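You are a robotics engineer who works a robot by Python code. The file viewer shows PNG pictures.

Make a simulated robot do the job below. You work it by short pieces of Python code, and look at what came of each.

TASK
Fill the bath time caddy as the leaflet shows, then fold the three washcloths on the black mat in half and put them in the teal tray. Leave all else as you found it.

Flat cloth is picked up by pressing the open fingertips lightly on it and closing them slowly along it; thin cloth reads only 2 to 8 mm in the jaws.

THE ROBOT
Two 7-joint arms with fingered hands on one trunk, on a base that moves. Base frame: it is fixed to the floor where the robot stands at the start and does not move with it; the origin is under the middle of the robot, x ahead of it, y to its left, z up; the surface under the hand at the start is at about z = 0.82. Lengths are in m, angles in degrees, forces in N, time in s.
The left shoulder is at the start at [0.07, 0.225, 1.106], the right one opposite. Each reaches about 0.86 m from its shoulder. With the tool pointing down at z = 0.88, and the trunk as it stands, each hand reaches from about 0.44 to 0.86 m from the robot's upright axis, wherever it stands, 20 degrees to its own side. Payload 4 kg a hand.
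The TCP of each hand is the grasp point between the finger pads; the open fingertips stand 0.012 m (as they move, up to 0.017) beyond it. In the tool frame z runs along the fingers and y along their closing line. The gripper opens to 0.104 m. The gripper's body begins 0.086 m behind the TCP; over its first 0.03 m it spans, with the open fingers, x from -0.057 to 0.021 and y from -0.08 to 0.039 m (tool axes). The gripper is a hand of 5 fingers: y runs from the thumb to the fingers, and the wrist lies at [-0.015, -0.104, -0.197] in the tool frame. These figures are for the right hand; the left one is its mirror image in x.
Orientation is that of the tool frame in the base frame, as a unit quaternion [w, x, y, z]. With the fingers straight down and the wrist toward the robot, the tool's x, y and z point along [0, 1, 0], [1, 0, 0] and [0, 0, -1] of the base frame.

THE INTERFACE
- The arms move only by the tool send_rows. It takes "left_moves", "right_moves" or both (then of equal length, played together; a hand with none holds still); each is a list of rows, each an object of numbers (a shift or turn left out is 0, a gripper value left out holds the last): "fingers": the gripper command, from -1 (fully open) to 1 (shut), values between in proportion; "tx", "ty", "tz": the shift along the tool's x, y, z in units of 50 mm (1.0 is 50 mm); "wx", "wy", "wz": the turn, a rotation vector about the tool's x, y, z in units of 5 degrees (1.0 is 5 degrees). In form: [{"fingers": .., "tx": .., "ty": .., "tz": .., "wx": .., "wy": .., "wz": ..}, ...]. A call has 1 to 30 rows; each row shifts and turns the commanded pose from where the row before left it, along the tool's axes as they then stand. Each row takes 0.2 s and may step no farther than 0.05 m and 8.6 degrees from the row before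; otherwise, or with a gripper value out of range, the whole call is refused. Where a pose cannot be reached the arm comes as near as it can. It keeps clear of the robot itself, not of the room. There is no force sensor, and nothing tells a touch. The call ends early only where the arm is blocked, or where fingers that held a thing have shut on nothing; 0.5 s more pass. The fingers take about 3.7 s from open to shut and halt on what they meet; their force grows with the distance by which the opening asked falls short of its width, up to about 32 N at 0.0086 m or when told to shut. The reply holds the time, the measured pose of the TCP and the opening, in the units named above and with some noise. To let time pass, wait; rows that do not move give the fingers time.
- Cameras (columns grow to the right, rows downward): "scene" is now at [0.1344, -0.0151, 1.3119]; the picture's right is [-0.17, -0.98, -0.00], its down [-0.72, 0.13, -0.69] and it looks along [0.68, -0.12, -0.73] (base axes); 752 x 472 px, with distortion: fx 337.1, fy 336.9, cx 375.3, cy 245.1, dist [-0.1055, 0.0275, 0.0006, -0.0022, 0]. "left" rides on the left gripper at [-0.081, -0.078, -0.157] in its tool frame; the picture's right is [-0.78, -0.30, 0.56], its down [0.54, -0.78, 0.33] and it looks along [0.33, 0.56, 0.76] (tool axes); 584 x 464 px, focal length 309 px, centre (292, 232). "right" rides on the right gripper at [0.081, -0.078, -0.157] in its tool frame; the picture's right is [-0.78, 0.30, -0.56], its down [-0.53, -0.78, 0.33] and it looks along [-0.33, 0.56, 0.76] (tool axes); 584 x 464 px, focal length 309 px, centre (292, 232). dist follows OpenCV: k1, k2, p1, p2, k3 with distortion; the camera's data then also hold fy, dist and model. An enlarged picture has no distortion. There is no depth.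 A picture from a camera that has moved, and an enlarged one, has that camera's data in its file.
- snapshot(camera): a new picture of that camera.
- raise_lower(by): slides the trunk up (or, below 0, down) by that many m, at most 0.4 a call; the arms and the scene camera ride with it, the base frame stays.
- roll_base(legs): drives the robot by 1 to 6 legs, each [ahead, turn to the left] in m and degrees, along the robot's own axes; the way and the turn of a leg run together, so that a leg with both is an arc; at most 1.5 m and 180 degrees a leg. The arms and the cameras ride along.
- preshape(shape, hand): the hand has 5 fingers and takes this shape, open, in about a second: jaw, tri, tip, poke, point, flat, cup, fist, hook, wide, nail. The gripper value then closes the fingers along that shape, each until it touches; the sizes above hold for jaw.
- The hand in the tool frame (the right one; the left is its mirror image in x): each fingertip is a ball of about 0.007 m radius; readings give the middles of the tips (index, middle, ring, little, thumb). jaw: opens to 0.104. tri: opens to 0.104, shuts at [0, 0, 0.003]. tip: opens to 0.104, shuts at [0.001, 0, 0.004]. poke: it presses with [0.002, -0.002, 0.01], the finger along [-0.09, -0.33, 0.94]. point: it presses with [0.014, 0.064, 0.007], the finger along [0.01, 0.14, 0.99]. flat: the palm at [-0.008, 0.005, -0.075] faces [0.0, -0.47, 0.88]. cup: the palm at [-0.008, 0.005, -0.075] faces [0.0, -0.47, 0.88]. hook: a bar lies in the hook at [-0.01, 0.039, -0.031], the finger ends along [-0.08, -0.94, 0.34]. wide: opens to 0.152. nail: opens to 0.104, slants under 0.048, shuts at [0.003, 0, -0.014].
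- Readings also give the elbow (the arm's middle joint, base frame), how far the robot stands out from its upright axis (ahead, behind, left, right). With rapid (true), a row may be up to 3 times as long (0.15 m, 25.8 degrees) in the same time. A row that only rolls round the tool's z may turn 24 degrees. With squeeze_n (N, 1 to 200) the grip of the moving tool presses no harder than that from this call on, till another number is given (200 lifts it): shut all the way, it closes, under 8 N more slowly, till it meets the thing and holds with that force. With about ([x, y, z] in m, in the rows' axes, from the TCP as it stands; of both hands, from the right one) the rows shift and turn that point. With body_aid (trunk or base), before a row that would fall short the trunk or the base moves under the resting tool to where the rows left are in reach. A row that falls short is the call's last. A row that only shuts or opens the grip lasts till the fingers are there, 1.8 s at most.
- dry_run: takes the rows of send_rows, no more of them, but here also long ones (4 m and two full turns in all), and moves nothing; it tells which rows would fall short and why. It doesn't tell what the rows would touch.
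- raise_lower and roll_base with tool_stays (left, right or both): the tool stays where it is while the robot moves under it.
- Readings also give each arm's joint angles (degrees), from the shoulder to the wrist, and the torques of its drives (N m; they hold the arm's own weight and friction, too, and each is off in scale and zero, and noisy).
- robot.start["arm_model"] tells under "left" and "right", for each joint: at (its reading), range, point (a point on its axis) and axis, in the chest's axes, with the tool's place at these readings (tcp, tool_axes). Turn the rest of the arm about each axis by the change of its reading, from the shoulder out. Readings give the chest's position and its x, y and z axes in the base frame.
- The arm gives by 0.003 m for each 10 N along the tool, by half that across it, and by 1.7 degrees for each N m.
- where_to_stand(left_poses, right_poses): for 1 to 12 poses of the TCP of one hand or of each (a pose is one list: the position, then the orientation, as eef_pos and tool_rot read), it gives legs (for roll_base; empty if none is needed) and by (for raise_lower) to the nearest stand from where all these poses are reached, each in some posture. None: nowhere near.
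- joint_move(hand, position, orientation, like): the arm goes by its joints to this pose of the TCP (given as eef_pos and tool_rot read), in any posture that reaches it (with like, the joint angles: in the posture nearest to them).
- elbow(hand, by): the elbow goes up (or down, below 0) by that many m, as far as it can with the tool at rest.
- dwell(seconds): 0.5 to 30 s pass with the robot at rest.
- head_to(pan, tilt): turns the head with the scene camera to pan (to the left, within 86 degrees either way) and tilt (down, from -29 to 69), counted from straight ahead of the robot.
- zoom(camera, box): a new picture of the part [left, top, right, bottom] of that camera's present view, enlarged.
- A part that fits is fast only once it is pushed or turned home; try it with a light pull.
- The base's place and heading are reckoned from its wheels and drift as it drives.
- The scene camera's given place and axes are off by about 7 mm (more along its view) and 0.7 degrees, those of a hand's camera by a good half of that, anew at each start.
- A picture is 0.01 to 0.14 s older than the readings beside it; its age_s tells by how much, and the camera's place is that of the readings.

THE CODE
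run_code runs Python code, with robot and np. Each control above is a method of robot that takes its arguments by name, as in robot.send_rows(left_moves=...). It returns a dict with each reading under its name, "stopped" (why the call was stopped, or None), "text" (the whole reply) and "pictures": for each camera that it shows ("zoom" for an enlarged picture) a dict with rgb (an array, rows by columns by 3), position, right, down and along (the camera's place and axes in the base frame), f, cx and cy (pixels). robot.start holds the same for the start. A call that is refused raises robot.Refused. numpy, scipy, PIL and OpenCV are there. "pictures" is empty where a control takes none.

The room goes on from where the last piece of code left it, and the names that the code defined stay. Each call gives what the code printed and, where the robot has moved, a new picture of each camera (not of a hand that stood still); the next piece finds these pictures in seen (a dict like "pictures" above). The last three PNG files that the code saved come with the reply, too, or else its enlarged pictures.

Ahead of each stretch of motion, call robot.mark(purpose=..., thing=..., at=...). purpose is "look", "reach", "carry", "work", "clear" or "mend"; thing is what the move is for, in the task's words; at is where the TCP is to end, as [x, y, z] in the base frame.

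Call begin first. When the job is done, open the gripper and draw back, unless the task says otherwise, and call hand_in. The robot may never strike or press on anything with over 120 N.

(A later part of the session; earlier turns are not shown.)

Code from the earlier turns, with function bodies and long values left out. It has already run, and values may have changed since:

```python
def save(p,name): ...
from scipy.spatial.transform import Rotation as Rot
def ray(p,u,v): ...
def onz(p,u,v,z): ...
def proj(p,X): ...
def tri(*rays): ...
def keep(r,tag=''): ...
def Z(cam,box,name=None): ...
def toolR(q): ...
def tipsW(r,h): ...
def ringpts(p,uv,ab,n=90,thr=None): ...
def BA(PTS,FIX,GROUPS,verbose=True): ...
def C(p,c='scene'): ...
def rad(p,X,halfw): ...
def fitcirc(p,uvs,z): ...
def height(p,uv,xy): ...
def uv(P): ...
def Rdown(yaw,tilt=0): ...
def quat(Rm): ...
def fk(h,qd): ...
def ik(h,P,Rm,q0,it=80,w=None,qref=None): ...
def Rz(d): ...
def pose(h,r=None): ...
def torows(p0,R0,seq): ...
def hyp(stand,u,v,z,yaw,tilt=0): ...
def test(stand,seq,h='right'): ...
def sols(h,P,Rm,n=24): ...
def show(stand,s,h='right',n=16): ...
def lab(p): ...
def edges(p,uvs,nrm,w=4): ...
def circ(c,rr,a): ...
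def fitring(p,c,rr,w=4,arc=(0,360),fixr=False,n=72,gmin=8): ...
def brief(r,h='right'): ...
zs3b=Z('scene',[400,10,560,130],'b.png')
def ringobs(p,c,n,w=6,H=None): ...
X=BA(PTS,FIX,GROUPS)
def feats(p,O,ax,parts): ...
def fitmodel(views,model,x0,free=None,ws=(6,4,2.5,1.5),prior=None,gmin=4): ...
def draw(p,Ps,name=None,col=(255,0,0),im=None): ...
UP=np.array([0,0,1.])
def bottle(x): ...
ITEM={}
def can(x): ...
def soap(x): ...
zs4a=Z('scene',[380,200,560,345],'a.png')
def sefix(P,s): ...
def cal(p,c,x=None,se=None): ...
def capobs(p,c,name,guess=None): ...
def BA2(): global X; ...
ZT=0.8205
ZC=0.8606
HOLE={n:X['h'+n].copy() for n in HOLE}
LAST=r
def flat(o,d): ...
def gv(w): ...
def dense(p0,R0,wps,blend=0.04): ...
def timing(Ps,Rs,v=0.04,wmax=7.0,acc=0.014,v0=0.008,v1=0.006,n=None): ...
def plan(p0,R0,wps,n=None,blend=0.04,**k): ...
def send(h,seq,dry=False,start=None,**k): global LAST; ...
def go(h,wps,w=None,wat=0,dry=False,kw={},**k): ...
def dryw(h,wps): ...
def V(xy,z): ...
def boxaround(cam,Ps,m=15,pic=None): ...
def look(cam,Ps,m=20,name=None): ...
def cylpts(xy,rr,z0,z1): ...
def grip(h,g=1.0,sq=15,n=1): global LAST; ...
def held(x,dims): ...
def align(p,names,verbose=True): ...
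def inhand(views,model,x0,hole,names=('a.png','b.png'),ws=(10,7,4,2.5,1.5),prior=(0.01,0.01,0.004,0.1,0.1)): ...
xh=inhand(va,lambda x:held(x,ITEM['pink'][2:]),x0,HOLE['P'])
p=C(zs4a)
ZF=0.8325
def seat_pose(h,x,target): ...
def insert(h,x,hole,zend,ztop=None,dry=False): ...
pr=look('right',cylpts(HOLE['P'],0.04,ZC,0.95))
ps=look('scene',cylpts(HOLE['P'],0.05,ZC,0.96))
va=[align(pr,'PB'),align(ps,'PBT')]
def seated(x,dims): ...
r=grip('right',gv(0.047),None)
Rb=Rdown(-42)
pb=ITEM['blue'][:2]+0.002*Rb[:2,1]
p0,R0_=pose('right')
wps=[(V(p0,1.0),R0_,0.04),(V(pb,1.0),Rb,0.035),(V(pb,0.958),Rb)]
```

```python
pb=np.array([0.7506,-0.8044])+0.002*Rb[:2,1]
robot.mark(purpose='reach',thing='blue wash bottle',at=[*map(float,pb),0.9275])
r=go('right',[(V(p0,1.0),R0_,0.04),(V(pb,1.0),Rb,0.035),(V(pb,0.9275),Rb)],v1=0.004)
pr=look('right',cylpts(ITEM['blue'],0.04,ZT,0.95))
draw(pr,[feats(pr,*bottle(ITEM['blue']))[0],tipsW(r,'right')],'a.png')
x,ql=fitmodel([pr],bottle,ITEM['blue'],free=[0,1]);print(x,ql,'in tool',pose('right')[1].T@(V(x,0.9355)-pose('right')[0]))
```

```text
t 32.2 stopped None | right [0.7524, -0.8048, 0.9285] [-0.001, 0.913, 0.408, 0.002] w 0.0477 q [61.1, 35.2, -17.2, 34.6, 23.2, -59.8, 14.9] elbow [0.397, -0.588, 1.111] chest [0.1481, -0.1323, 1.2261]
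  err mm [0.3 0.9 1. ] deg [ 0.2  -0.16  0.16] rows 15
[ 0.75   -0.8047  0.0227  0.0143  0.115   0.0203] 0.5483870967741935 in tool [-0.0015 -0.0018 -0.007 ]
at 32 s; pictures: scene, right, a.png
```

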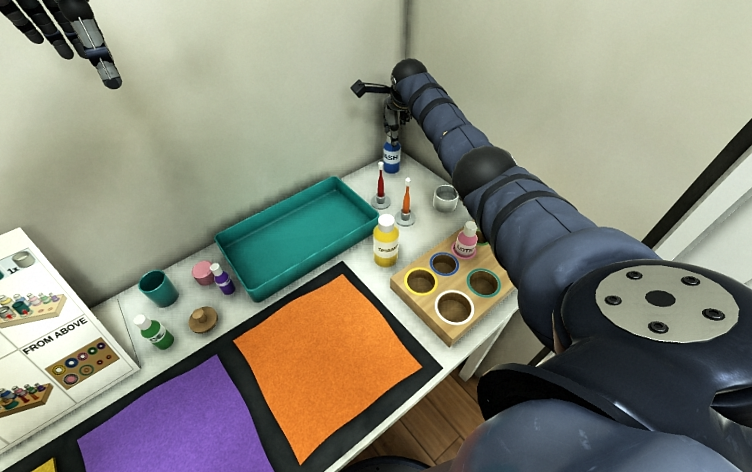

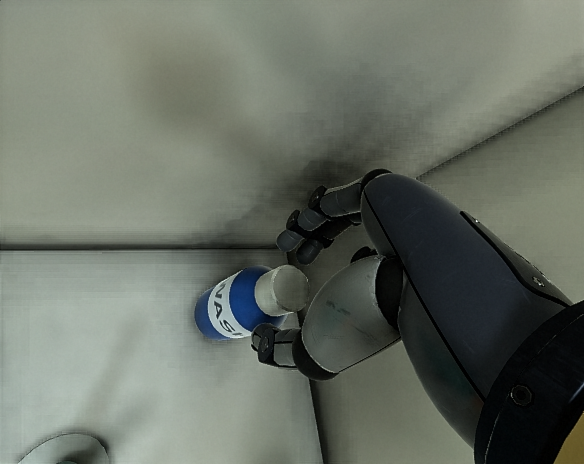

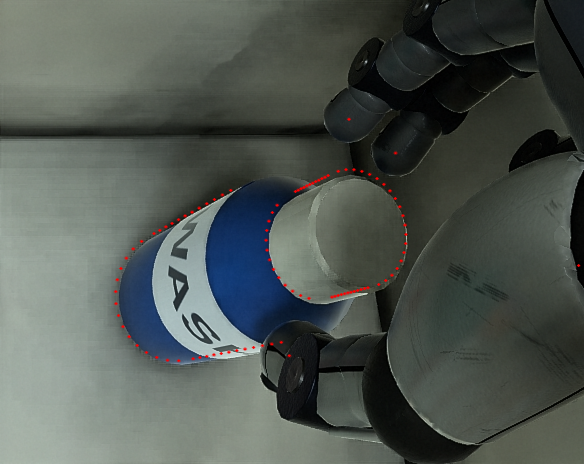

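```python
def hover_fit(name,hole,nb,off,names=('a.png','b.png')):
    H=ITEM[name][4];zt=pose('right')[0][2]+0.02
    pr=look('right',cylpts(HOLE[hole],0.04,ZC,zt));ps=look('scene',cylpts(HOLE[hole],0.05,ZC,zt))
    va=[align(pr,nb),align(ps,nb)];p0,R0_=pose('right')
    x0=[*(p0[:2]-0.002*R0_[:2,1]),p0[2]-off,0,0]
    return inhand(va,lambda x:held(x,ITEM[name][2:]),x0,HOLE[hole],names),va
r=grip('right',1,15);off=pose('right')[0][2]-ZT
robot.mark(purpose='carry',thing='blue wash bottle',at=[*map(float,HOLE['B'][:2]),float(ZF+off)])
Rh=Rdown(-2);p0,_=pose('right');hp=HOLE['B'][:2]+0.002*Rh[:2,1]
wps=[(V(p0,1.082),Rb,0.045),(V(hp,1.078),Rh,0.035),(V(hp,ZC+0.013+off),Rh)]
d=go('right',wps,dry=True);print(d)
if d.startswith('every') and LAST['right_grip_width']>0.012:
    r=go('right',wps);print(r['right_fingertips'])
    xh,va=hover_fit('blue','B','BYT',off)
```

```text
t 34.1 stopped None | right [0.7527, -0.8049, 0.928] [0.0, 0.913, 0.408, 0.003] w 0.0215 q [61.2, 35.2, -17.2, 34.4, 23.2, -59.6, 14.8] elbow [0.398, -0.587, 1.111] chest [0.1483, -0.1321, 1.2261]
  tips [[0.0089, 0.0151, 0.0033], [-0.0091, 0.0163, 0.0039], [-0.0254, -0.0072, -0.0594], [-0.0357, -0.0069, -0.0659], [-0.0002, -0.0203, 0.0029]]
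every row is in reach
t 38.2 stopped None | right [0.4376, -0.602, 0.9815] [-0.001, 0.72, 0.694, -0.001] w 0.0192 q [-19.2, 42.0, 42.2, 132.7, 60.7, -90.6, -0.6] elbow [0.082, -0.583, 0.998] chest [0.1483, -0.1323, 1.2262]
  err mm [0.2 0.1 0.4] deg [ 0.    0.16 -0.11] rows 18
[[0.0089, 0.0151, 0.0033], [-0.0081, 0.0154, 0.0039], [-0.0251, -0.0032, -0.065], [-0.036, -0.0062, -0.0699], [-0.0002, -0.0203, 0.0029]]
  ring offs [('B', [-0.1, 0.5], 0.66), ('Y', [-0.2, 0.5], 0.53)]
  ring offs [('B', [0.1, -0.3], 0.74), ('Y', [0.1, -0.3], 1.0), ('T', [0.0, -0.3], 1.0)]
foot [ 0.4351 -0.6028  0.8744] off hole mm [-0.3 -0.8 13.7] lean deg [0.2  0.69] q 0.61
at 38 s; pictures: scene, right, a.png, b.png
```

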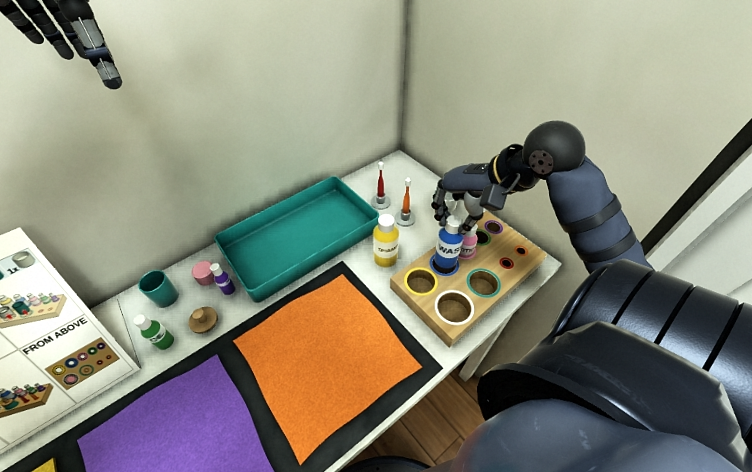

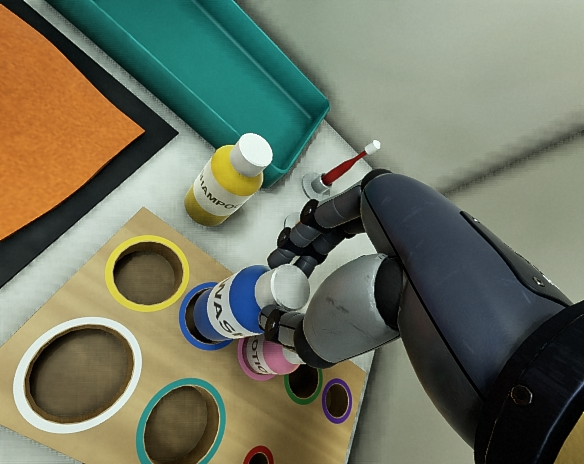

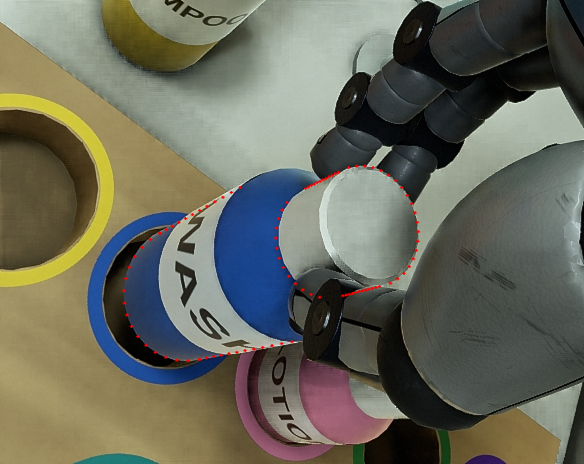

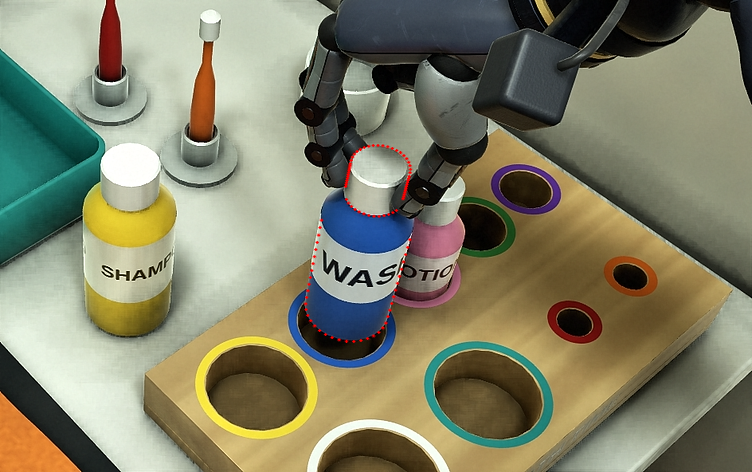

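```python
def seated_fit(name,hole,nb):
    zt=pose('right')[0][2]+0.02
    pr=look('right',cylpts(HOLE[hole],0.04,ZC,zt));ps=look('scene',cylpts(HOLE[hole],0.05,ZC,zt))
    va=[align(pr,nb),align(ps,nb)]
    return inhand(va,lambda x:seated(x,ITEM[name][2:]),[*HOLE[hole][:2],ZF,0,0],V(HOLE[hole],ZF))
r=insert('right',xh,HOLE['B'],ZF)
xs=seated_fit('blue','B','BYT')
```

```text
t 39.9 stopped None | right [0.4373, -0.603, 0.9405] [-0.005, 0.72, 0.694, 0.004] w 0.0184 q [-22.2, 37.5, 39.4, 130.2, 56.9, -85.0, -5.0] elbow [0.068, -0.561, 0.985] chest [0.1481, -0.1322, 1.2262]
  err mm [-0.2 -0.5  0.9] deg [ 0.04  0.11 -0.  ] rows 7
  ring offs [('B', [-0.0, 0.4], 0.67), ('Y', [-0.2, 0.3], 0.57)]
  ring offs [('B', [0.2, -0.3], 0.69), ('Y', [0.2, -0.2], 1.0), ('T', [0.2, -0.2], 1.0)]
foot [ 0.4322 -0.5989  0.8323] off hole mm [-3.1  3.2 -0.2] lean deg [ 1.96 -2.4 ] q 0.55
at 40 s; pictures: scene, right, a.png, b.png
```

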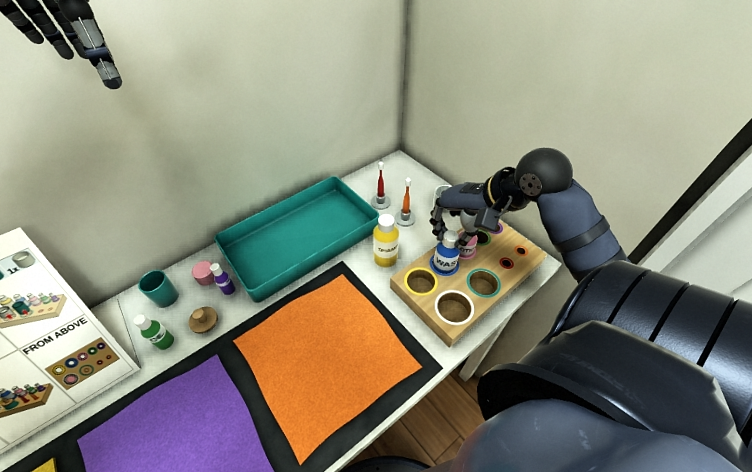

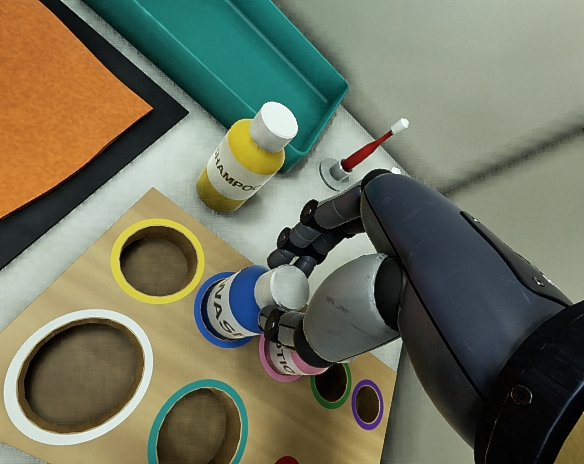

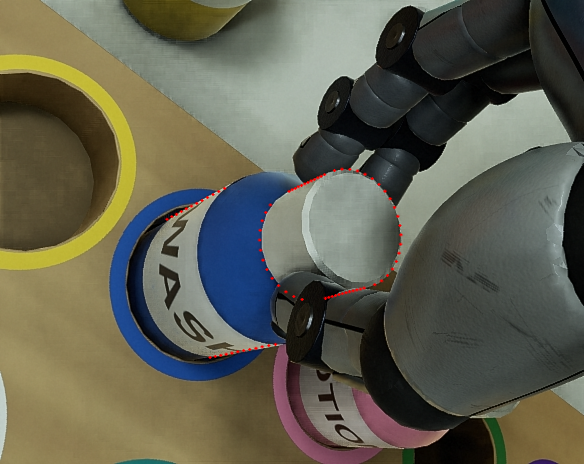

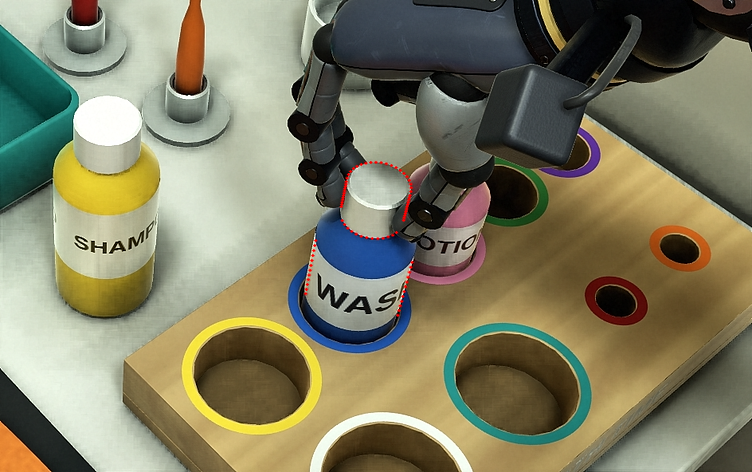

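```python
robot.mark(purpose='clear',thing='blue wash bottle',at=[*map(float,HOLE['B'][:2]),1.04])
r=grip('right',gv(0.052),None)
r=robot.raise_lower(by=0.10);LAST=r;brief(r)
Ry=Rdown(8);py=ITEM['yellow'][:2]+[-0.0003,0]+0.002*Ry[:2,1]
robot.mark(purpose='reach',thing='yellow shampoo bottle',at=[*map(float,py),0.9365])
wps=[(V(py,1.01),Ry,0.04),(V(py,0.9365),Ry)]
print(dryw('right',wps+[(V(py,1.0),Ry),(V(HOLE['Y'],1.0),Ry),(V(HOLE['Y'],0.945),Ry)]))
r=go('right',wps,v1=0.004)
pr=look('right',cylpts(ITEM['yellow'],0.04,ZT,0.96))
draw(pr,[feats(pr,*bottle(ITEM['yellow']))[0],tipsW(r,'right')],'a.png')
x,ql=fitmodel([pr],bottle,ITEM['yellow'],free=[0,1]);print(x,ql,'in tool',pose('right')[1].T@(V(x,0.9445)-pose('right')[0]))
```

```text
t 41.6 stopped None | right [0.4374, -0.603, 0.9405] [-0.005, 0.72, 0.694, 0.004] w 0.053 q [-22.1, 37.5, 39.4, 130.2, 56.9, -85.0, -5.1] elbow [0.068, -0.561, 0.985] chest [0.1482, -0.1321, 1.2262]
  tips [[0.0085, 0.0335, 0.0039], [-0.0083, 0.0327, 0.0037], [-0.0249, -0.0059, -0.056], [-0.0376, -0.008, -0.063], [0.0003, -0.0355, 0.0036]]
t 43.3 stopped None | right [0.4372, -0.6027, 1.0394] [-0.005, 0.721, 0.693, 0.004] w 0.053 q [-22.1, 37.3, 39.4, 130.3, 56.8, -85.1, -5.2] elbow [0.068, -0.56, 1.084] chest [0.1484, -0.1321, 1.3258]
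every row is in reach
t 45.4 stopped None | right [0.5559, -0.5533, 0.9375] [0.001, 0.655, 0.756, -0.001] w 0.053 q [-3.6, 36.6, 6.3, 110.5, 44.8, -69.9, -10.0] elbow [0.153, -0.562, 1.062] chest [0.148, -0.1321, 1.3263]
  err mm [-0.   0.8  1. ] deg [-0.16 -0.01  0.19] rows 8
[ 0.5539 -0.555   0.0261  0.0159  0.1242  0.0206] 0.5052631578947369 in tool [-0.0015 -0.0022 -0.007 ]
at 45 s; pictures: scene, right, left, a.png
```

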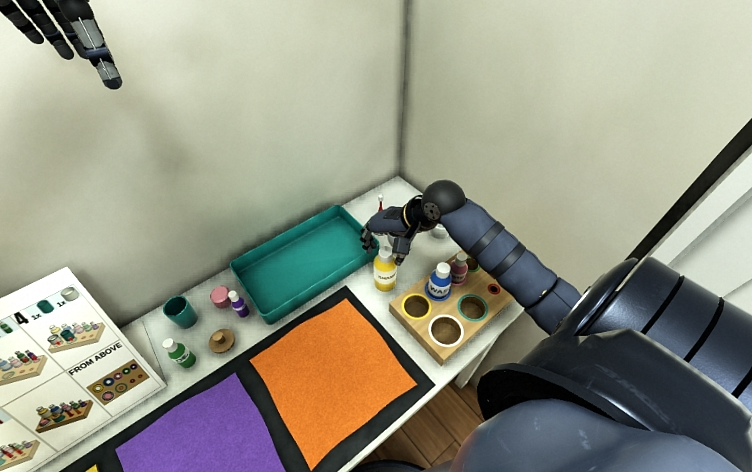

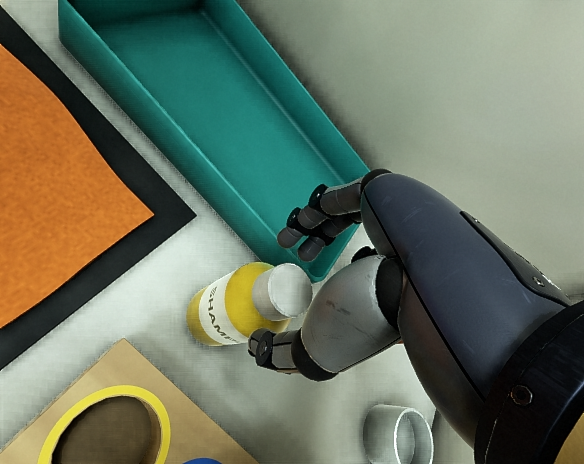

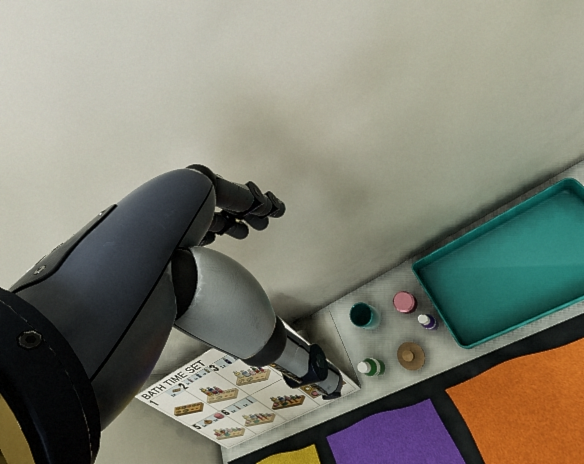

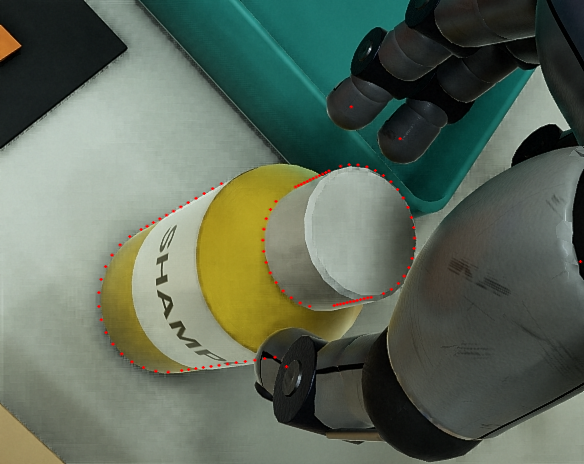

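```python
r=grip('right',1,18);off=pose('right')[0][2]-ZT
robot.mark(purpose='carry',thing='yellow shampoo bottle',at=[*map(float,HOLE['Y'][:2]),float(ZF+off)])
p0,_=pose('right');hp=HOLE['Y'][:2]+0.002*Ry[:2,1]
wps=[(V(p0,ZC+0.024+off),Ry,0.025),(V(hp,ZC+0.014+off),Ry)]
d=go('right',wps,dry=True);print(d)
if d.startswith('every') and LAST['right_grip_width']>0.015:
    r=go('right',wps,v=0.03);print(r['right_fingertips'])
    xh,va=hover_fit('yellow','Y','YWB',off)
```

```text
t 47.3 stopped None | right [0.5562, -0.5536, 0.937] [0.001, 0.655, 0.756, 0.0] w 0.0215 q [-3.7, 36.6, 6.3, 110.4, 44.8, -69.8, -10.1] elbow [0.153, -0.562, 1.062] chest [0.1482, -0.1322, 1.3263]
  tips [[0.0086, 0.017, 0.0037], [-0.0091, 0.0181, 0.0042], [-0.0254, -0.0076, -0.0597], [-0.036, -0.0081, -0.0653], [-0.0003, -0.0207, 0.0035]]
every row is in reach
t 49.3 stopped None | right [0.4474, -0.5364, 0.9914] [0.001, 0.655, 0.756, 0.0] w 0.0211 q [-25.6, 36.1, 26.2, 132.9, 51.5, -75.8, -8.3] elbow [0.054, -0.549, 1.082] chest [0.1482, -0.1322, 1.326]
  err mm [-0.1 -0.4  0.3] deg [-0.08 -0.09  0.19] rows 8
[[0.0086, 0.017, 0.0037], [-0.0091, 0.0181, 0.0042], [-0.0244, -0.0047, -0.0654], [-0.0376, -0.0061, -0.0696], [-0.0003, -0.0207, 0.0035]]
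  ring offs [('Y', [0.1, 0.4], 0.67), ('B', [0.4, 0.5], 0.21)]
  ring offs [('Y', [-0.1, -0.3], 0.69), ('W', [-0.1, -0.3], 0.88), ('B', [-0.0, -0.4], 0.42)]
foot [ 0.4458 -0.5389  0.8762] off hole mm [ 0.3 -2.7 15.5] lean deg [0.35 1.18] q 0.67
at 49 s; pictures: scene, right, a.png, b.png
```

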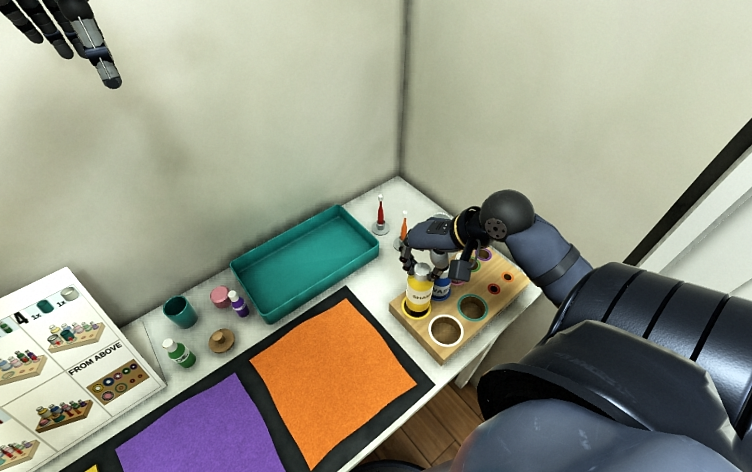

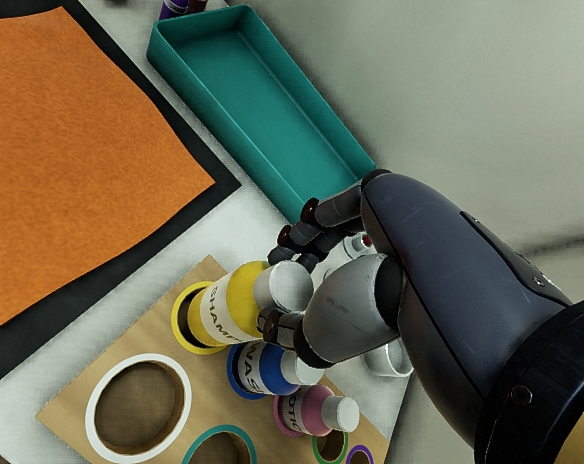

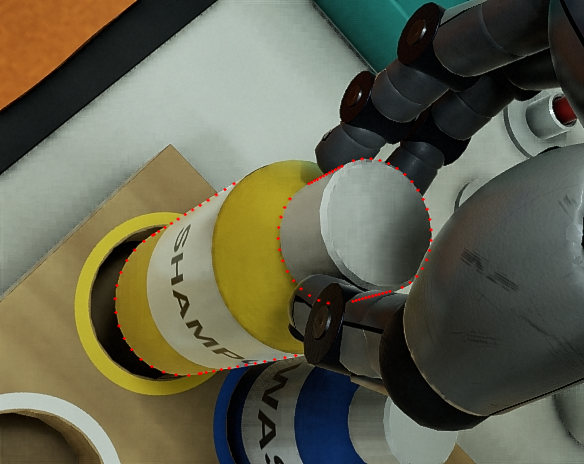

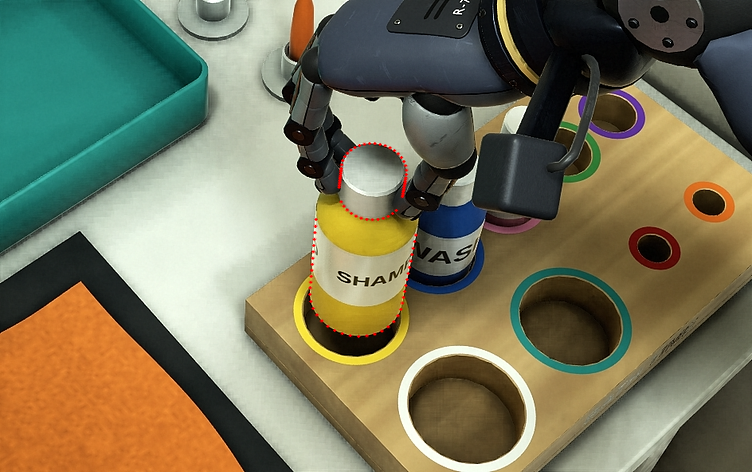

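```python
x0=xh.copy();x0[2]=pose('right')[0][2]-off+0.0006
xh=inhand(va,lambda x:held(x,ITEM['yellow'][2:]),x0,HOLE['Y'],ws=(3,2,1.5),prior=(0.01,0.01,0.0001,0.1,0.1))
r=insert('right',xh,HOLE['Y'],ZF)
xs=seated_fit('yellow','Y','YWB')
```

```text
foot [ 0.4458 -0.5389  0.8762] off hole mm [ 0.3 -2.7 15.5] lean deg [0.36 1.17] q 0.66
t 51.1 stopped None | right [0.446, -0.5357, 0.9486] [-0.003, 0.655, 0.756, 0.009] w 0.0215 q [-27.7, 32.7, 23.2, 127.9, 49.6, -69.1, -13.3] elbow [0.043, -0.53, 1.076] chest [0.1477, -0.1315, 1.3261]
  err mm [-0.4  0.4  0.8] deg [-0.09  0.03  0.  ] rows 7
  ring offs [('Y', [-0.0, 0.4], 0.63), ('W', [0.1, 0.4], 0.21)]
  ring offs [('Y', [0.2, -0.3], 0.72), ('W', [0.2, -0.4], 0.88), ('B', [0.2, -0.4], 0.31)]
foot [ 0.4437 -0.5344  0.8329] off hole mm [-1.8  1.9  0.4] lean deg [ 0.87 -0.81] q 0.69
at 51 s; pictures: scene, right, a.png, b.png
```

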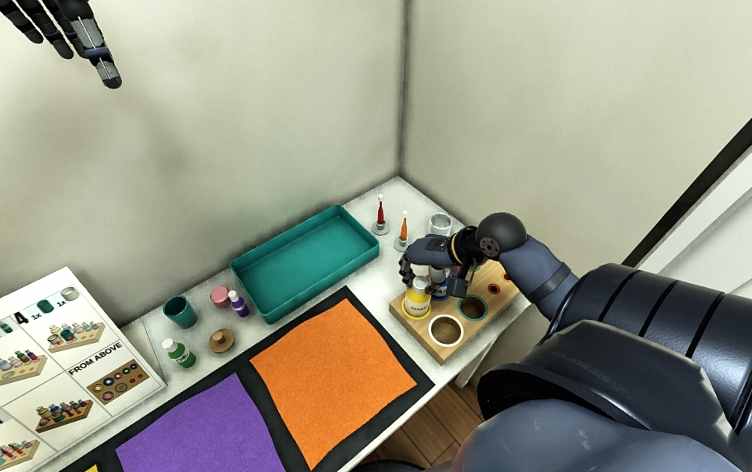

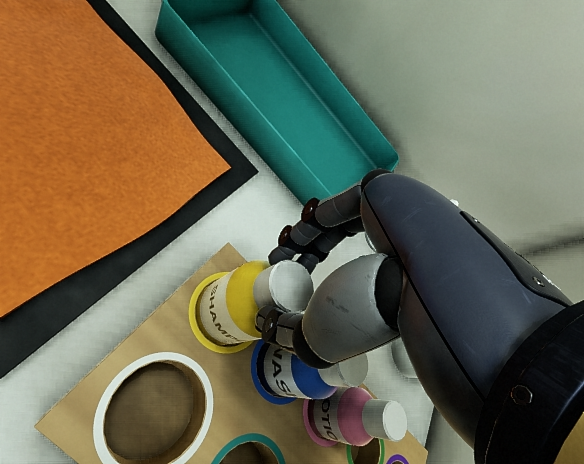

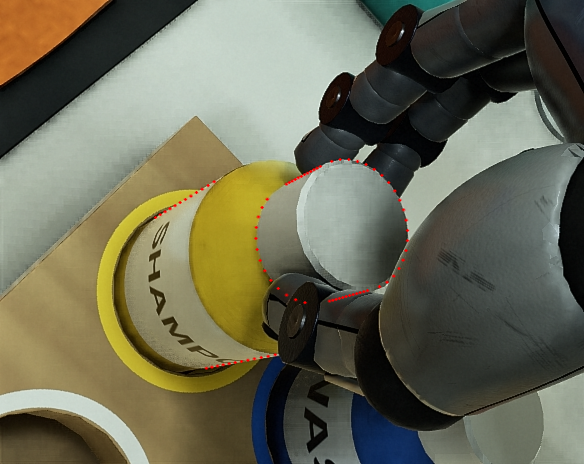

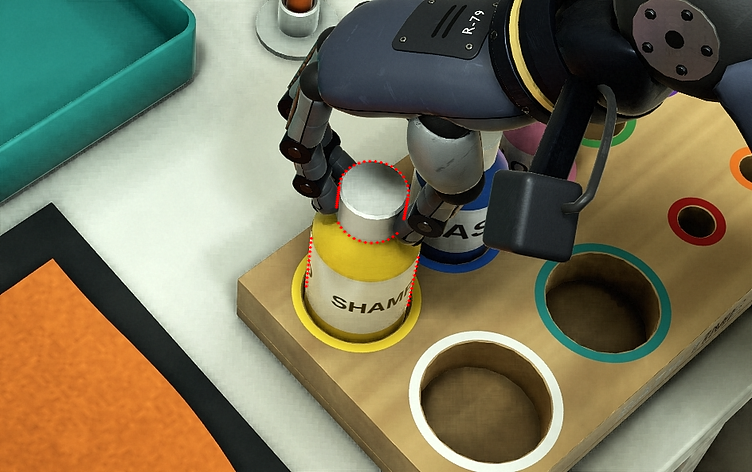

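```python
robot.mark(purpose='clear',thing='yellow shampoo bottle',at=[*map(float,HOLE['Y'][:2]),1.0])
r=grip('right',gv(0.048),None)
Rv=Rdown(8);pv=ITEM['purple'][:2]+0.002*Rv[:2,1];zv=ZT+ITEM['purple'][4]-0.008;p0,R0_=pose('right')
robot.mark(purpose='reach',thing='purple drops bottle',at=[*map(float,pv),float(zv)])
wps=[(V(p0,1.01),R0_,0.035),(V(pv,0.97),Rv,0.045),(V(pv,zv),Rv)]
d=dryw('right',wps+[(V(pv,0.98),Rv),([0.55,-0.56,1.05],Rdown(0)),(V(HOLE['V'],1.04),Rdown(-9)),(V(HOLE['V'],0.905),Rdown(-9))]);print(d)
def check_pick(name):
    r=LAST;top=ZT+ITEM[name][4]
    pr=look('right',cylpts(ITEM[name],0.035,ZT,top+0.015))
    x,ql=fitmodel([pr],bottle,ITEM[name],free=[0,1],ws=(9,6,4,2));draw(pr,[feats(pr,*bottle(x))[0],tipsW(r,'right')],'a.png')
    print(x,ql,'in tool',pose('right')[1].T@(V(x,top)-pose('right')[0]))
if d.startswith('every'):
    r=go('right',wps,w=0.038,wat=5,v1=0.004);check_pick('purple')
```

```text
t 52.8 stopped None | right [0.4461, -0.5358, 0.9474] [-0.003, 0.655, 0.756, 0.009] w 0.0486 q [-27.7, 32.7, 23.1, 127.9, 49.5, -69.0, -13.3] elbow [0.043, -0.53, 1.075] chest [0.1481, -0.1322, 1.326]
  tips [[0.0086, 0.031, 0.0032], [-0.0091, 0.0309, 0.0042], [-0.0252, -0.0077, -0.0565], [-0.0373, -0.0081, -0.0617], [0.0001, -0.0334, 0.0028]]
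every row is in reach
t 56.5 stopped None | right [0.7466, -0.2704, 0.8967] [-0.001, 0.657, 0.754, 0.001] w 0.0393 q [35.4, 11.1, -43.8, 78.2, 16.8, -63.8, 24.6] elbow [0.372, -0.446, 1.068] chest [0.1483, -0.1318, 1.3254]
  err mm [ 0.5 -0.5  0.4] deg [ 0.16  0.01 -0.13] rows 16
[ 0.7426 -0.2717  0.0138  0.0087  0.0838  0.0201] 0.75 in tool [-0.0007 -0.0041 -0.0076]
at 56 s; pictures: scene, right, a.png
```

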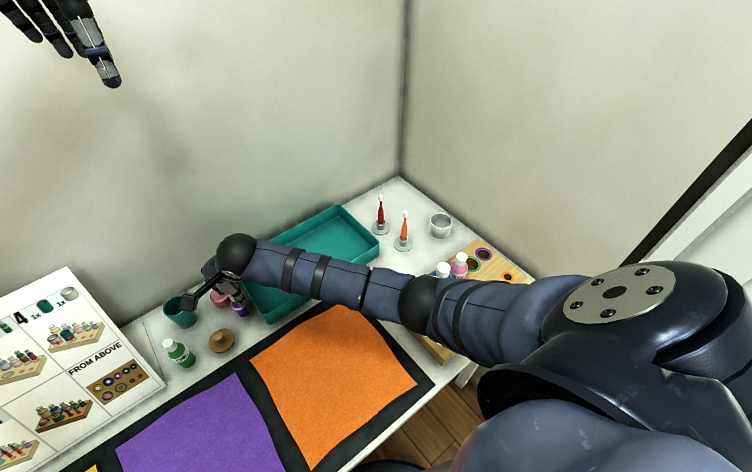

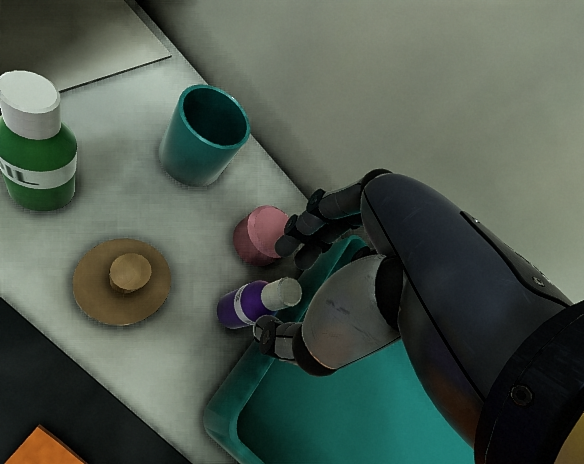

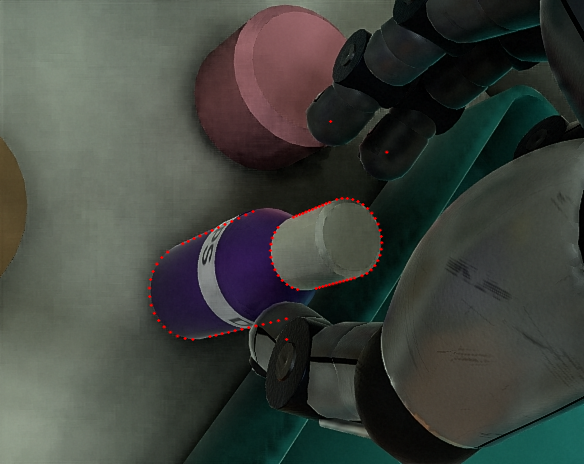

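```python
zr5a=C(Z('right',[0,60,270,340]),'right');zr5b=C(Z('right',[140,70,330,280]),'right');zr5c=C(Z('right',[60,225,185,335]),'right')
def shift_grip(h,d,sq=15,g=1.0):
    global LAST
    r=robot.send_rows(**{h+'_moves':[dict(tx=float(d[0]/0.05),ty=float(d[1]/0.05),tz=float(d[2]/0.05) if len(d)>2 else 0.,fingers=g),dict(fingers=g)]},squeeze_n=sq);LAST=r;brief(r,h);print('  tips',r[h+'_fingertips']);return r
r=shift_grip('right',[-0.0005,-0.0028],12);off=pose('right')[0][2]-ZT
robot.mark(purpose='carry',thing='purple drops bottle',at=[*map(float,HOLE['V'][:2]),float(ZF+off)])
Rh=Rdown(-9);p0,_=pose('right');hp=HOLE['V'][:2]+0.0015*Rh[:2,1]
wps=[(V(p0,0.99),Rv,0.04),([0.57,-0.55,1.055],Rdown(0),0.1),(V(hp,1.045),Rh,0.04),(V(hp,ZC+0.013+off),Rh)]
seq=plan(*pose('right'),wps);print(np.array([s[0] for s in seq]))
d=go('right',wps,dry=True);print(d)
pr=look('right',cylpts(ITEM['purple'],0.035,ZT,0.92),name='a.png')
```

```text
t 57.3 stopped None | right [0.7439, -0.2709, 0.8971] [-0.001, 0.657, 0.754, 0.002] w 0.0239 q [35.0, 11.4, -43.7, 79.1, 16.7, -64.1, 24.8] elbow [0.37, -0.448, 1.067] chest [0.1483, -0.132, 1.3254]
  tips [[0.0076, 0.0182, 0.0032], [-0.0098, 0.0172, 0.0046], [-0.0247, -0.0073, -0.0546], [-0.0364, -0.0081, -0.0608], [0.0001, -0.0213, 0.0034]]
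[[ 0.7439 -0.2709  0.9118]
 [ 0.7439 -0.2709  0.9401]
 [ 0.7403 -0.2766  0.9776]
 [ 0.7232 -0.3042  0.9978]
 [ 0.7027 -0.337   1.0054]
 [ 0.6823 -0.3698  1.013 ]
 [ 0.6618 -0.4026  1.0207]
 [ 0.6414 -0.4354  1.0283]
 [ 0.6209 -0.4683  1.036 ]
 [ 0.6001 -0.501   1.0426]
 [ 0.5786 -0.5337  1.0475]
 [ 0.5565 -0.5662  1.0506]
 [ 0.5338 -0.5984  1.0518]
 [ 0.5107 -0.6303  1.0512]
 [ 0.4873 -0.6619  1.0498]
 [ 0.4638 -0.6936  1.0483]
 [ 0.4404 -0.7253  1.0468]
 [ 0.4185 -0.755   1.0363]
 [ 0.412  -0.7637  1.0046]
 [ 0.412  -0.7637  0.9783]
 [ 0.412  -0.7637  0.9602]
 [ 0.412  -0.7637  0.9502]]
every row is in reach
at 58 s; pictures: scene, right, a.png
```

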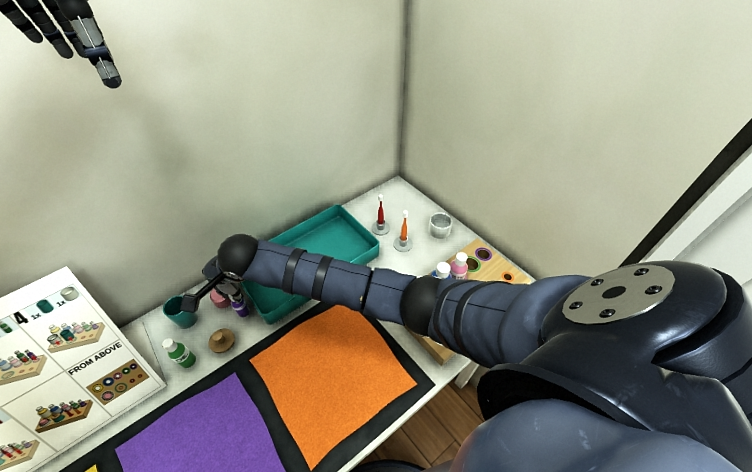

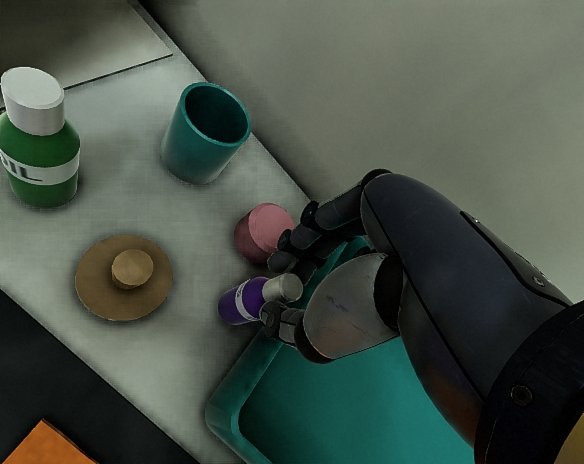

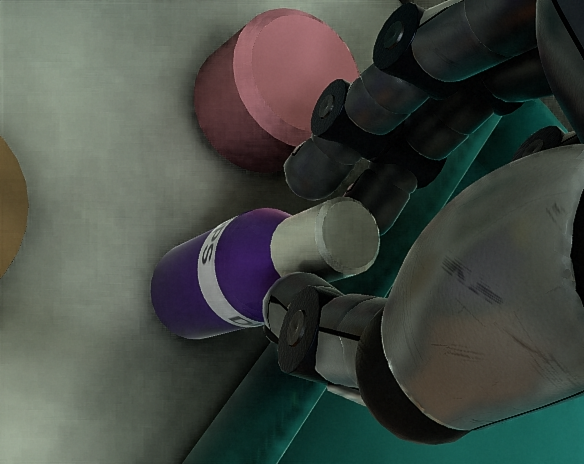

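```python
r=robot.dwell(seconds=0.5);LAST=r;brief(r);print(r['right_fingertips'])
if r['right_grip_width']<0.016:
    r=go('right',wps);print(r['right_fingertips'])
    xh,va=hover_fit('purple','V','VG',off)
```

```text
t 58.1 stopped None | right [0.7439, -0.271, 0.8971] [-0.001, 0.657, 0.754, 0.001] w 0.0104 q [35.0, 11.4, -43.7, 79.0, 16.7, -64.1, 24.8] elbow [0.37, -0.448, 1.067] chest [0.1483, -0.132, 1.3253]
[[0.0088, 0.009, 0.0033], [-0.0093, 0.0103, 0.0039], [-0.0254, -0.0071, -0.0561], [-0.0354, -0.0088, -0.0632], [0.0008, -0.0162, 0.0034]]
t 62.9 stopped None | right [0.4115, -0.7644, 0.9501] [-0.001, 0.76, 0.649, 0.0] w 0.0086 q [-28.9, 45.1, 41.1, 97.3, 67.0, -62.9, -24.7] elbow [0.049, -0.59, 1.122] chest [0.1481, -0.1324, 1.3253]
  err mm [-0.5 -0.7 -0.1] deg [ 0.09  0.07 -0.01] rows 22
[[0.0088, 0.009, 0.0033], [-0.0087, 0.0095, 0.0041], [-0.025, -0.0042, -0.064], [-0.0371, -0.0064, -0.0713], [-0.0001, -0.0153, 0.0031]]
  ring offs [('V', [-0.1, -0.6], 0.73), ('G', [-0.1, -0.4], 0.74)]
  ring offs [('V', [0.1, -0.6], 0.77), ('G', [0.1, -0.5], 0.62)]
foot [ 0.409  -0.7646  0.8734] off hole mm [-1.5 -1.1 12.8] lean deg [ 1.1  -0.62] q 0.63
at 63 s; pictures: scene, right, a.png, b.png
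```

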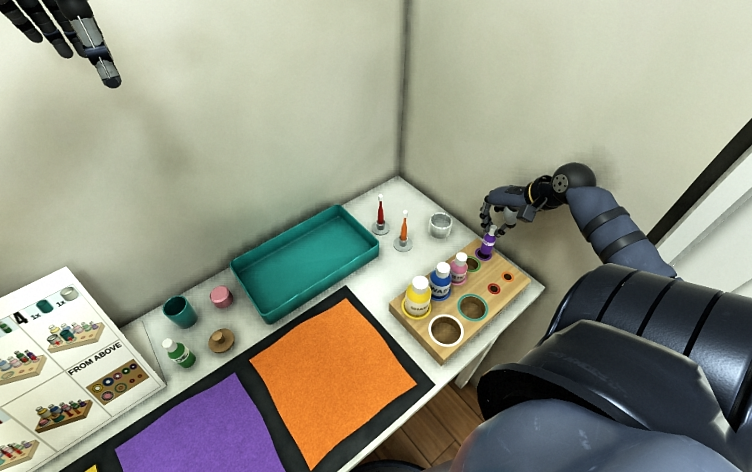

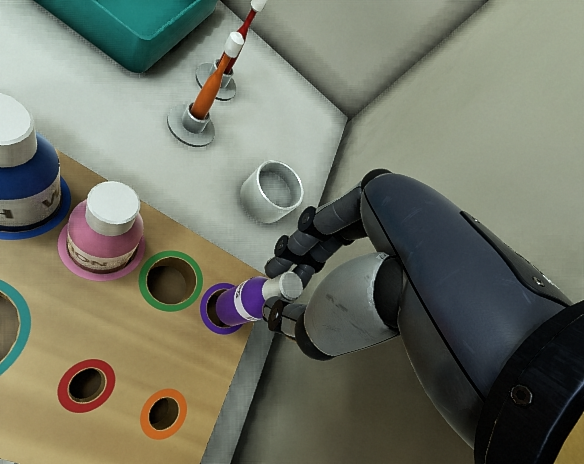

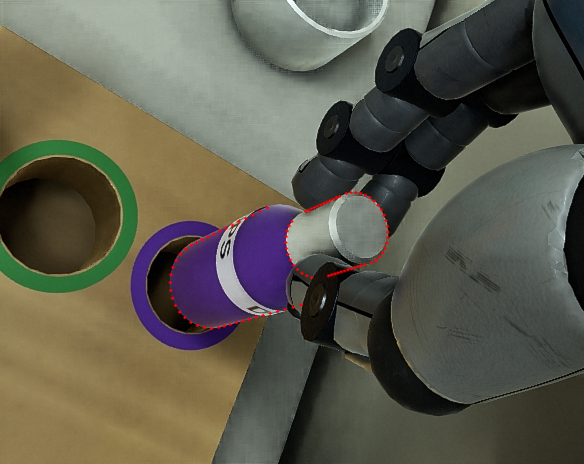

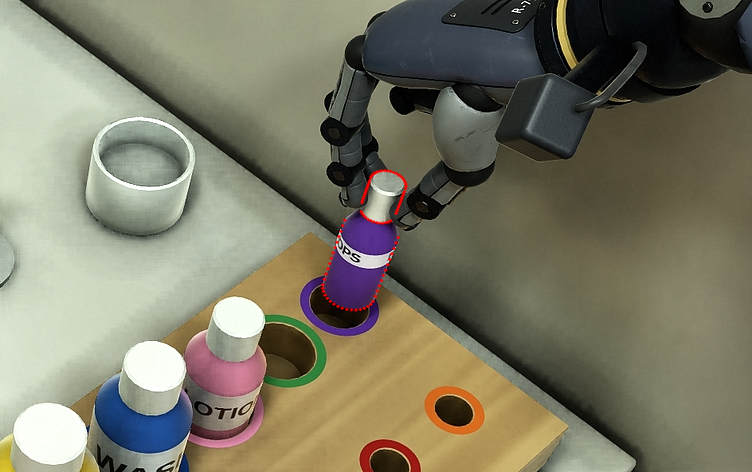

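```python
r=insert('right',xh,HOLE['V'],ZF)
xs=seated_fit('purple','V','VG')
x,ql=fitmodel([zr5a],bottle,ITEM['green'],free=[0,1],ws=(9,6,4,2));print('green',x,ql,ITEM['green']);GP=x[:2].copy()
def can(x): return np.array([x[0],x[1],ZT]),UP,[('cyl',x[2],0.004,x[3]-0.003),('arc',x[2],0.001,-70,70),('arc',x[2],x[3],70,290)]
x,ql=fitmodel([zr5b],can,[*X['cup'][:2],0.027,0.062],free=[0,1,2],ws=(12,8,5,3,2));print('cup',x,ql,X['cup']);ITEM['cup']=x
x,ql=fitmodel([zr5b],soap,[*X['soap'][:2],0.0231,0.0355],free=[0,1],ws=(12,8,5,3,2));print('soap',x,ql,X['soap']);ITEM['soap']=x
draw(zr5b,[feats(zr5b,*can(ITEM['cup']))[0],feats(zr5b,*soap(ITEM['soap']))[0]],'c.png');
```

```text
t 64.8 stopped None | right [0.4117, -0.7624, 0.9095] [0.011, 0.76, 0.649, 0.005] w 0.0086 q [-27.5, 41.7, 37.4, 93.8, 65.9, -57.4, -29.2] elbow [0.051, -0.576, 1.107] chest [0.1482, -0.1322, 1.3253]
  err mm [0.2 0.  0.3] deg [-0.05 -0.23  0.  ] rows 7
  ring offs [('V', [-0.2, -0.4], 0.68), ('G', [-0.2, -0.2], 0.8)]
  ring offs [('V', [0.2, -0.7], 0.76), ('G', [0.2, -0.5], 0.62)]
foot [ 0.4122 -0.7628  0.8325] off hole mm [ 1.7  0.7 -0. ] lean deg [-1.02 -0.34] q 0.71
green [ 0.7326 -0.1185  0.0167  0.0105  0.0948  0.02  ] 0.5205479452054794 [ 0.7337 -0.117   0.0167  0.0105  0.0948  0.02  ]
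cup [ 0.826  -0.1679  0.0265  0.062 ] 0.5081967213114754 [ 0.8297 -0.1658  0.8833]
soap [ 0.8055 -0.2565  0.0231  0.0355] 0.6326530612244898 [ 0.8057 -0.2554  0.8555]
at 65 s; pictures: scene, right, a.png, b.png, c.png
```

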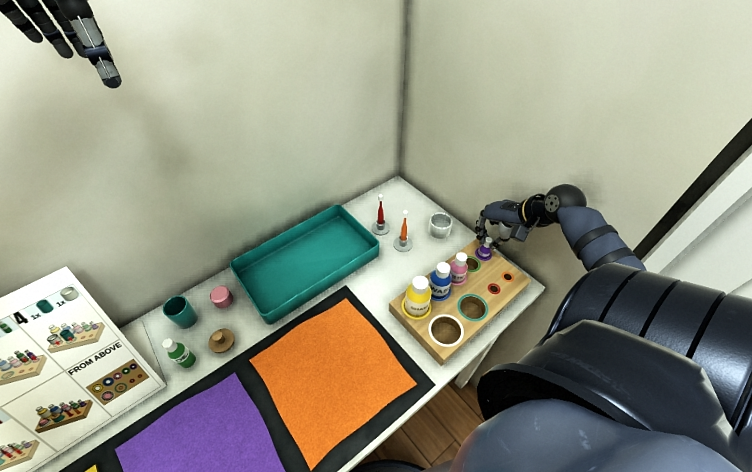

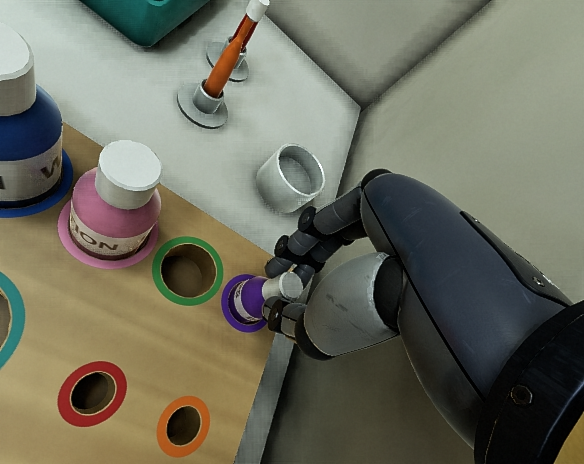

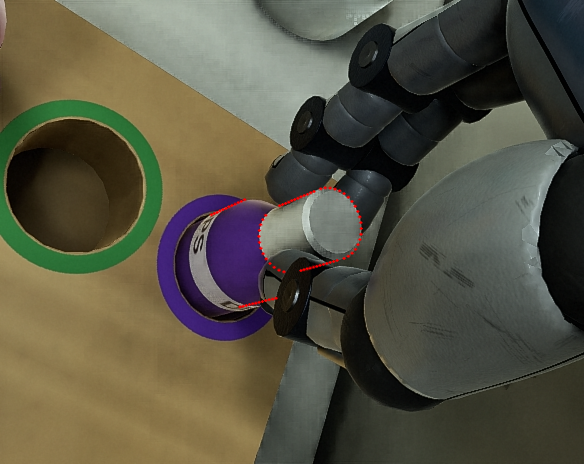

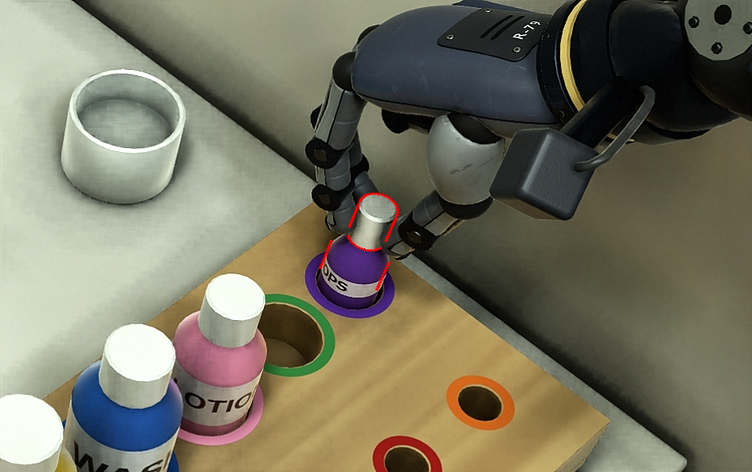

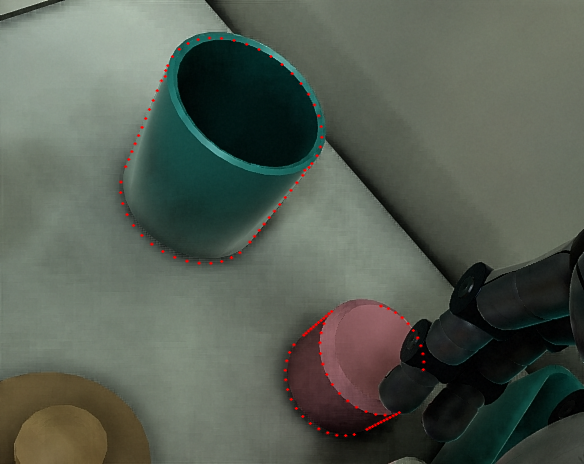

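```python
print('leaflet corners',uv(onz(C(zs3b),72,305,ZT)),uv(X['leafTR']))
robot.mark(purpose='clear',thing='purple drops bottle',at=[*map(float,HOLE['V'][:2]),0.99])
r=grip('right',gv(0.040),None)
ITEM['green'][:2]=[0.7324,-0.1185]
Rg=Rdown(12);pg=ITEM['green'][:2]+0.0015*Rg[:2,1];zg=ZT+ITEM['green'][4]-0.008;p0,R0_=pose('right')
robot.mark(purpose='reach',thing='green oil bottle',at=[*map(float,pg),float(zg)])
wps=[(V(p0,1.0),R0_,0.035),([0.55,-0.55,1.005],Rdown(0),0.1),(V(pg,0.98),Rg,0.045),(V(pg,zg),Rg)]
d=go('right',wps,dry=True,v=0.048);print(d)
if d.startswith('every'):
    r=go('right',wps,v=0.048,v1=0.004);check_pick('green')
```

```text
leaflet corners [0.7224 0.053 ] [0.8649 0.0544]
t 66.5 stopped None | right [0.4118, -0.7626, 0.9092] [0.011, 0.76, 0.649, 0.005] w 0.0399 q [-27.4, 41.8, 37.4, 93.6, 65.9, -57.4, -29.3] elbow [0.051, -0.576, 1.107] chest [0.1482, -0.1322, 1.3253]
  tips [[0.01, 0.0272, 0.0045], [-0.0095, 0.028, 0.0042], [-0.0252, -0.0055, -0.0563], [-0.0362, -0.0084, -0.0633], [0.0002, -0.0276, 0.0025]]
every row is in reach
t 71.4 stopped None | right [0.7337, -0.1178, 0.9062] [-0.002, 0.629, 0.777, -0.001] w 0.0399 q [44.4, -1.3, -62.5, 70.1, 14.8, -65.0, 40.9] elbow [0.42, -0.378, 1.097] chest [0.1486, -0.1323, 1.3257]
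  err mm [-0.2  0.4 -1.1] deg [0.06 0.25 0.02] rows 22
[ 0.7327 -0.1186  0.0167  0.0105  0.0948  0.02  ] 0.5280898876404494 in tool [-0.0006 -0.0012 -0.0091]
at 71 s; pictures: scene, right, a.png
```

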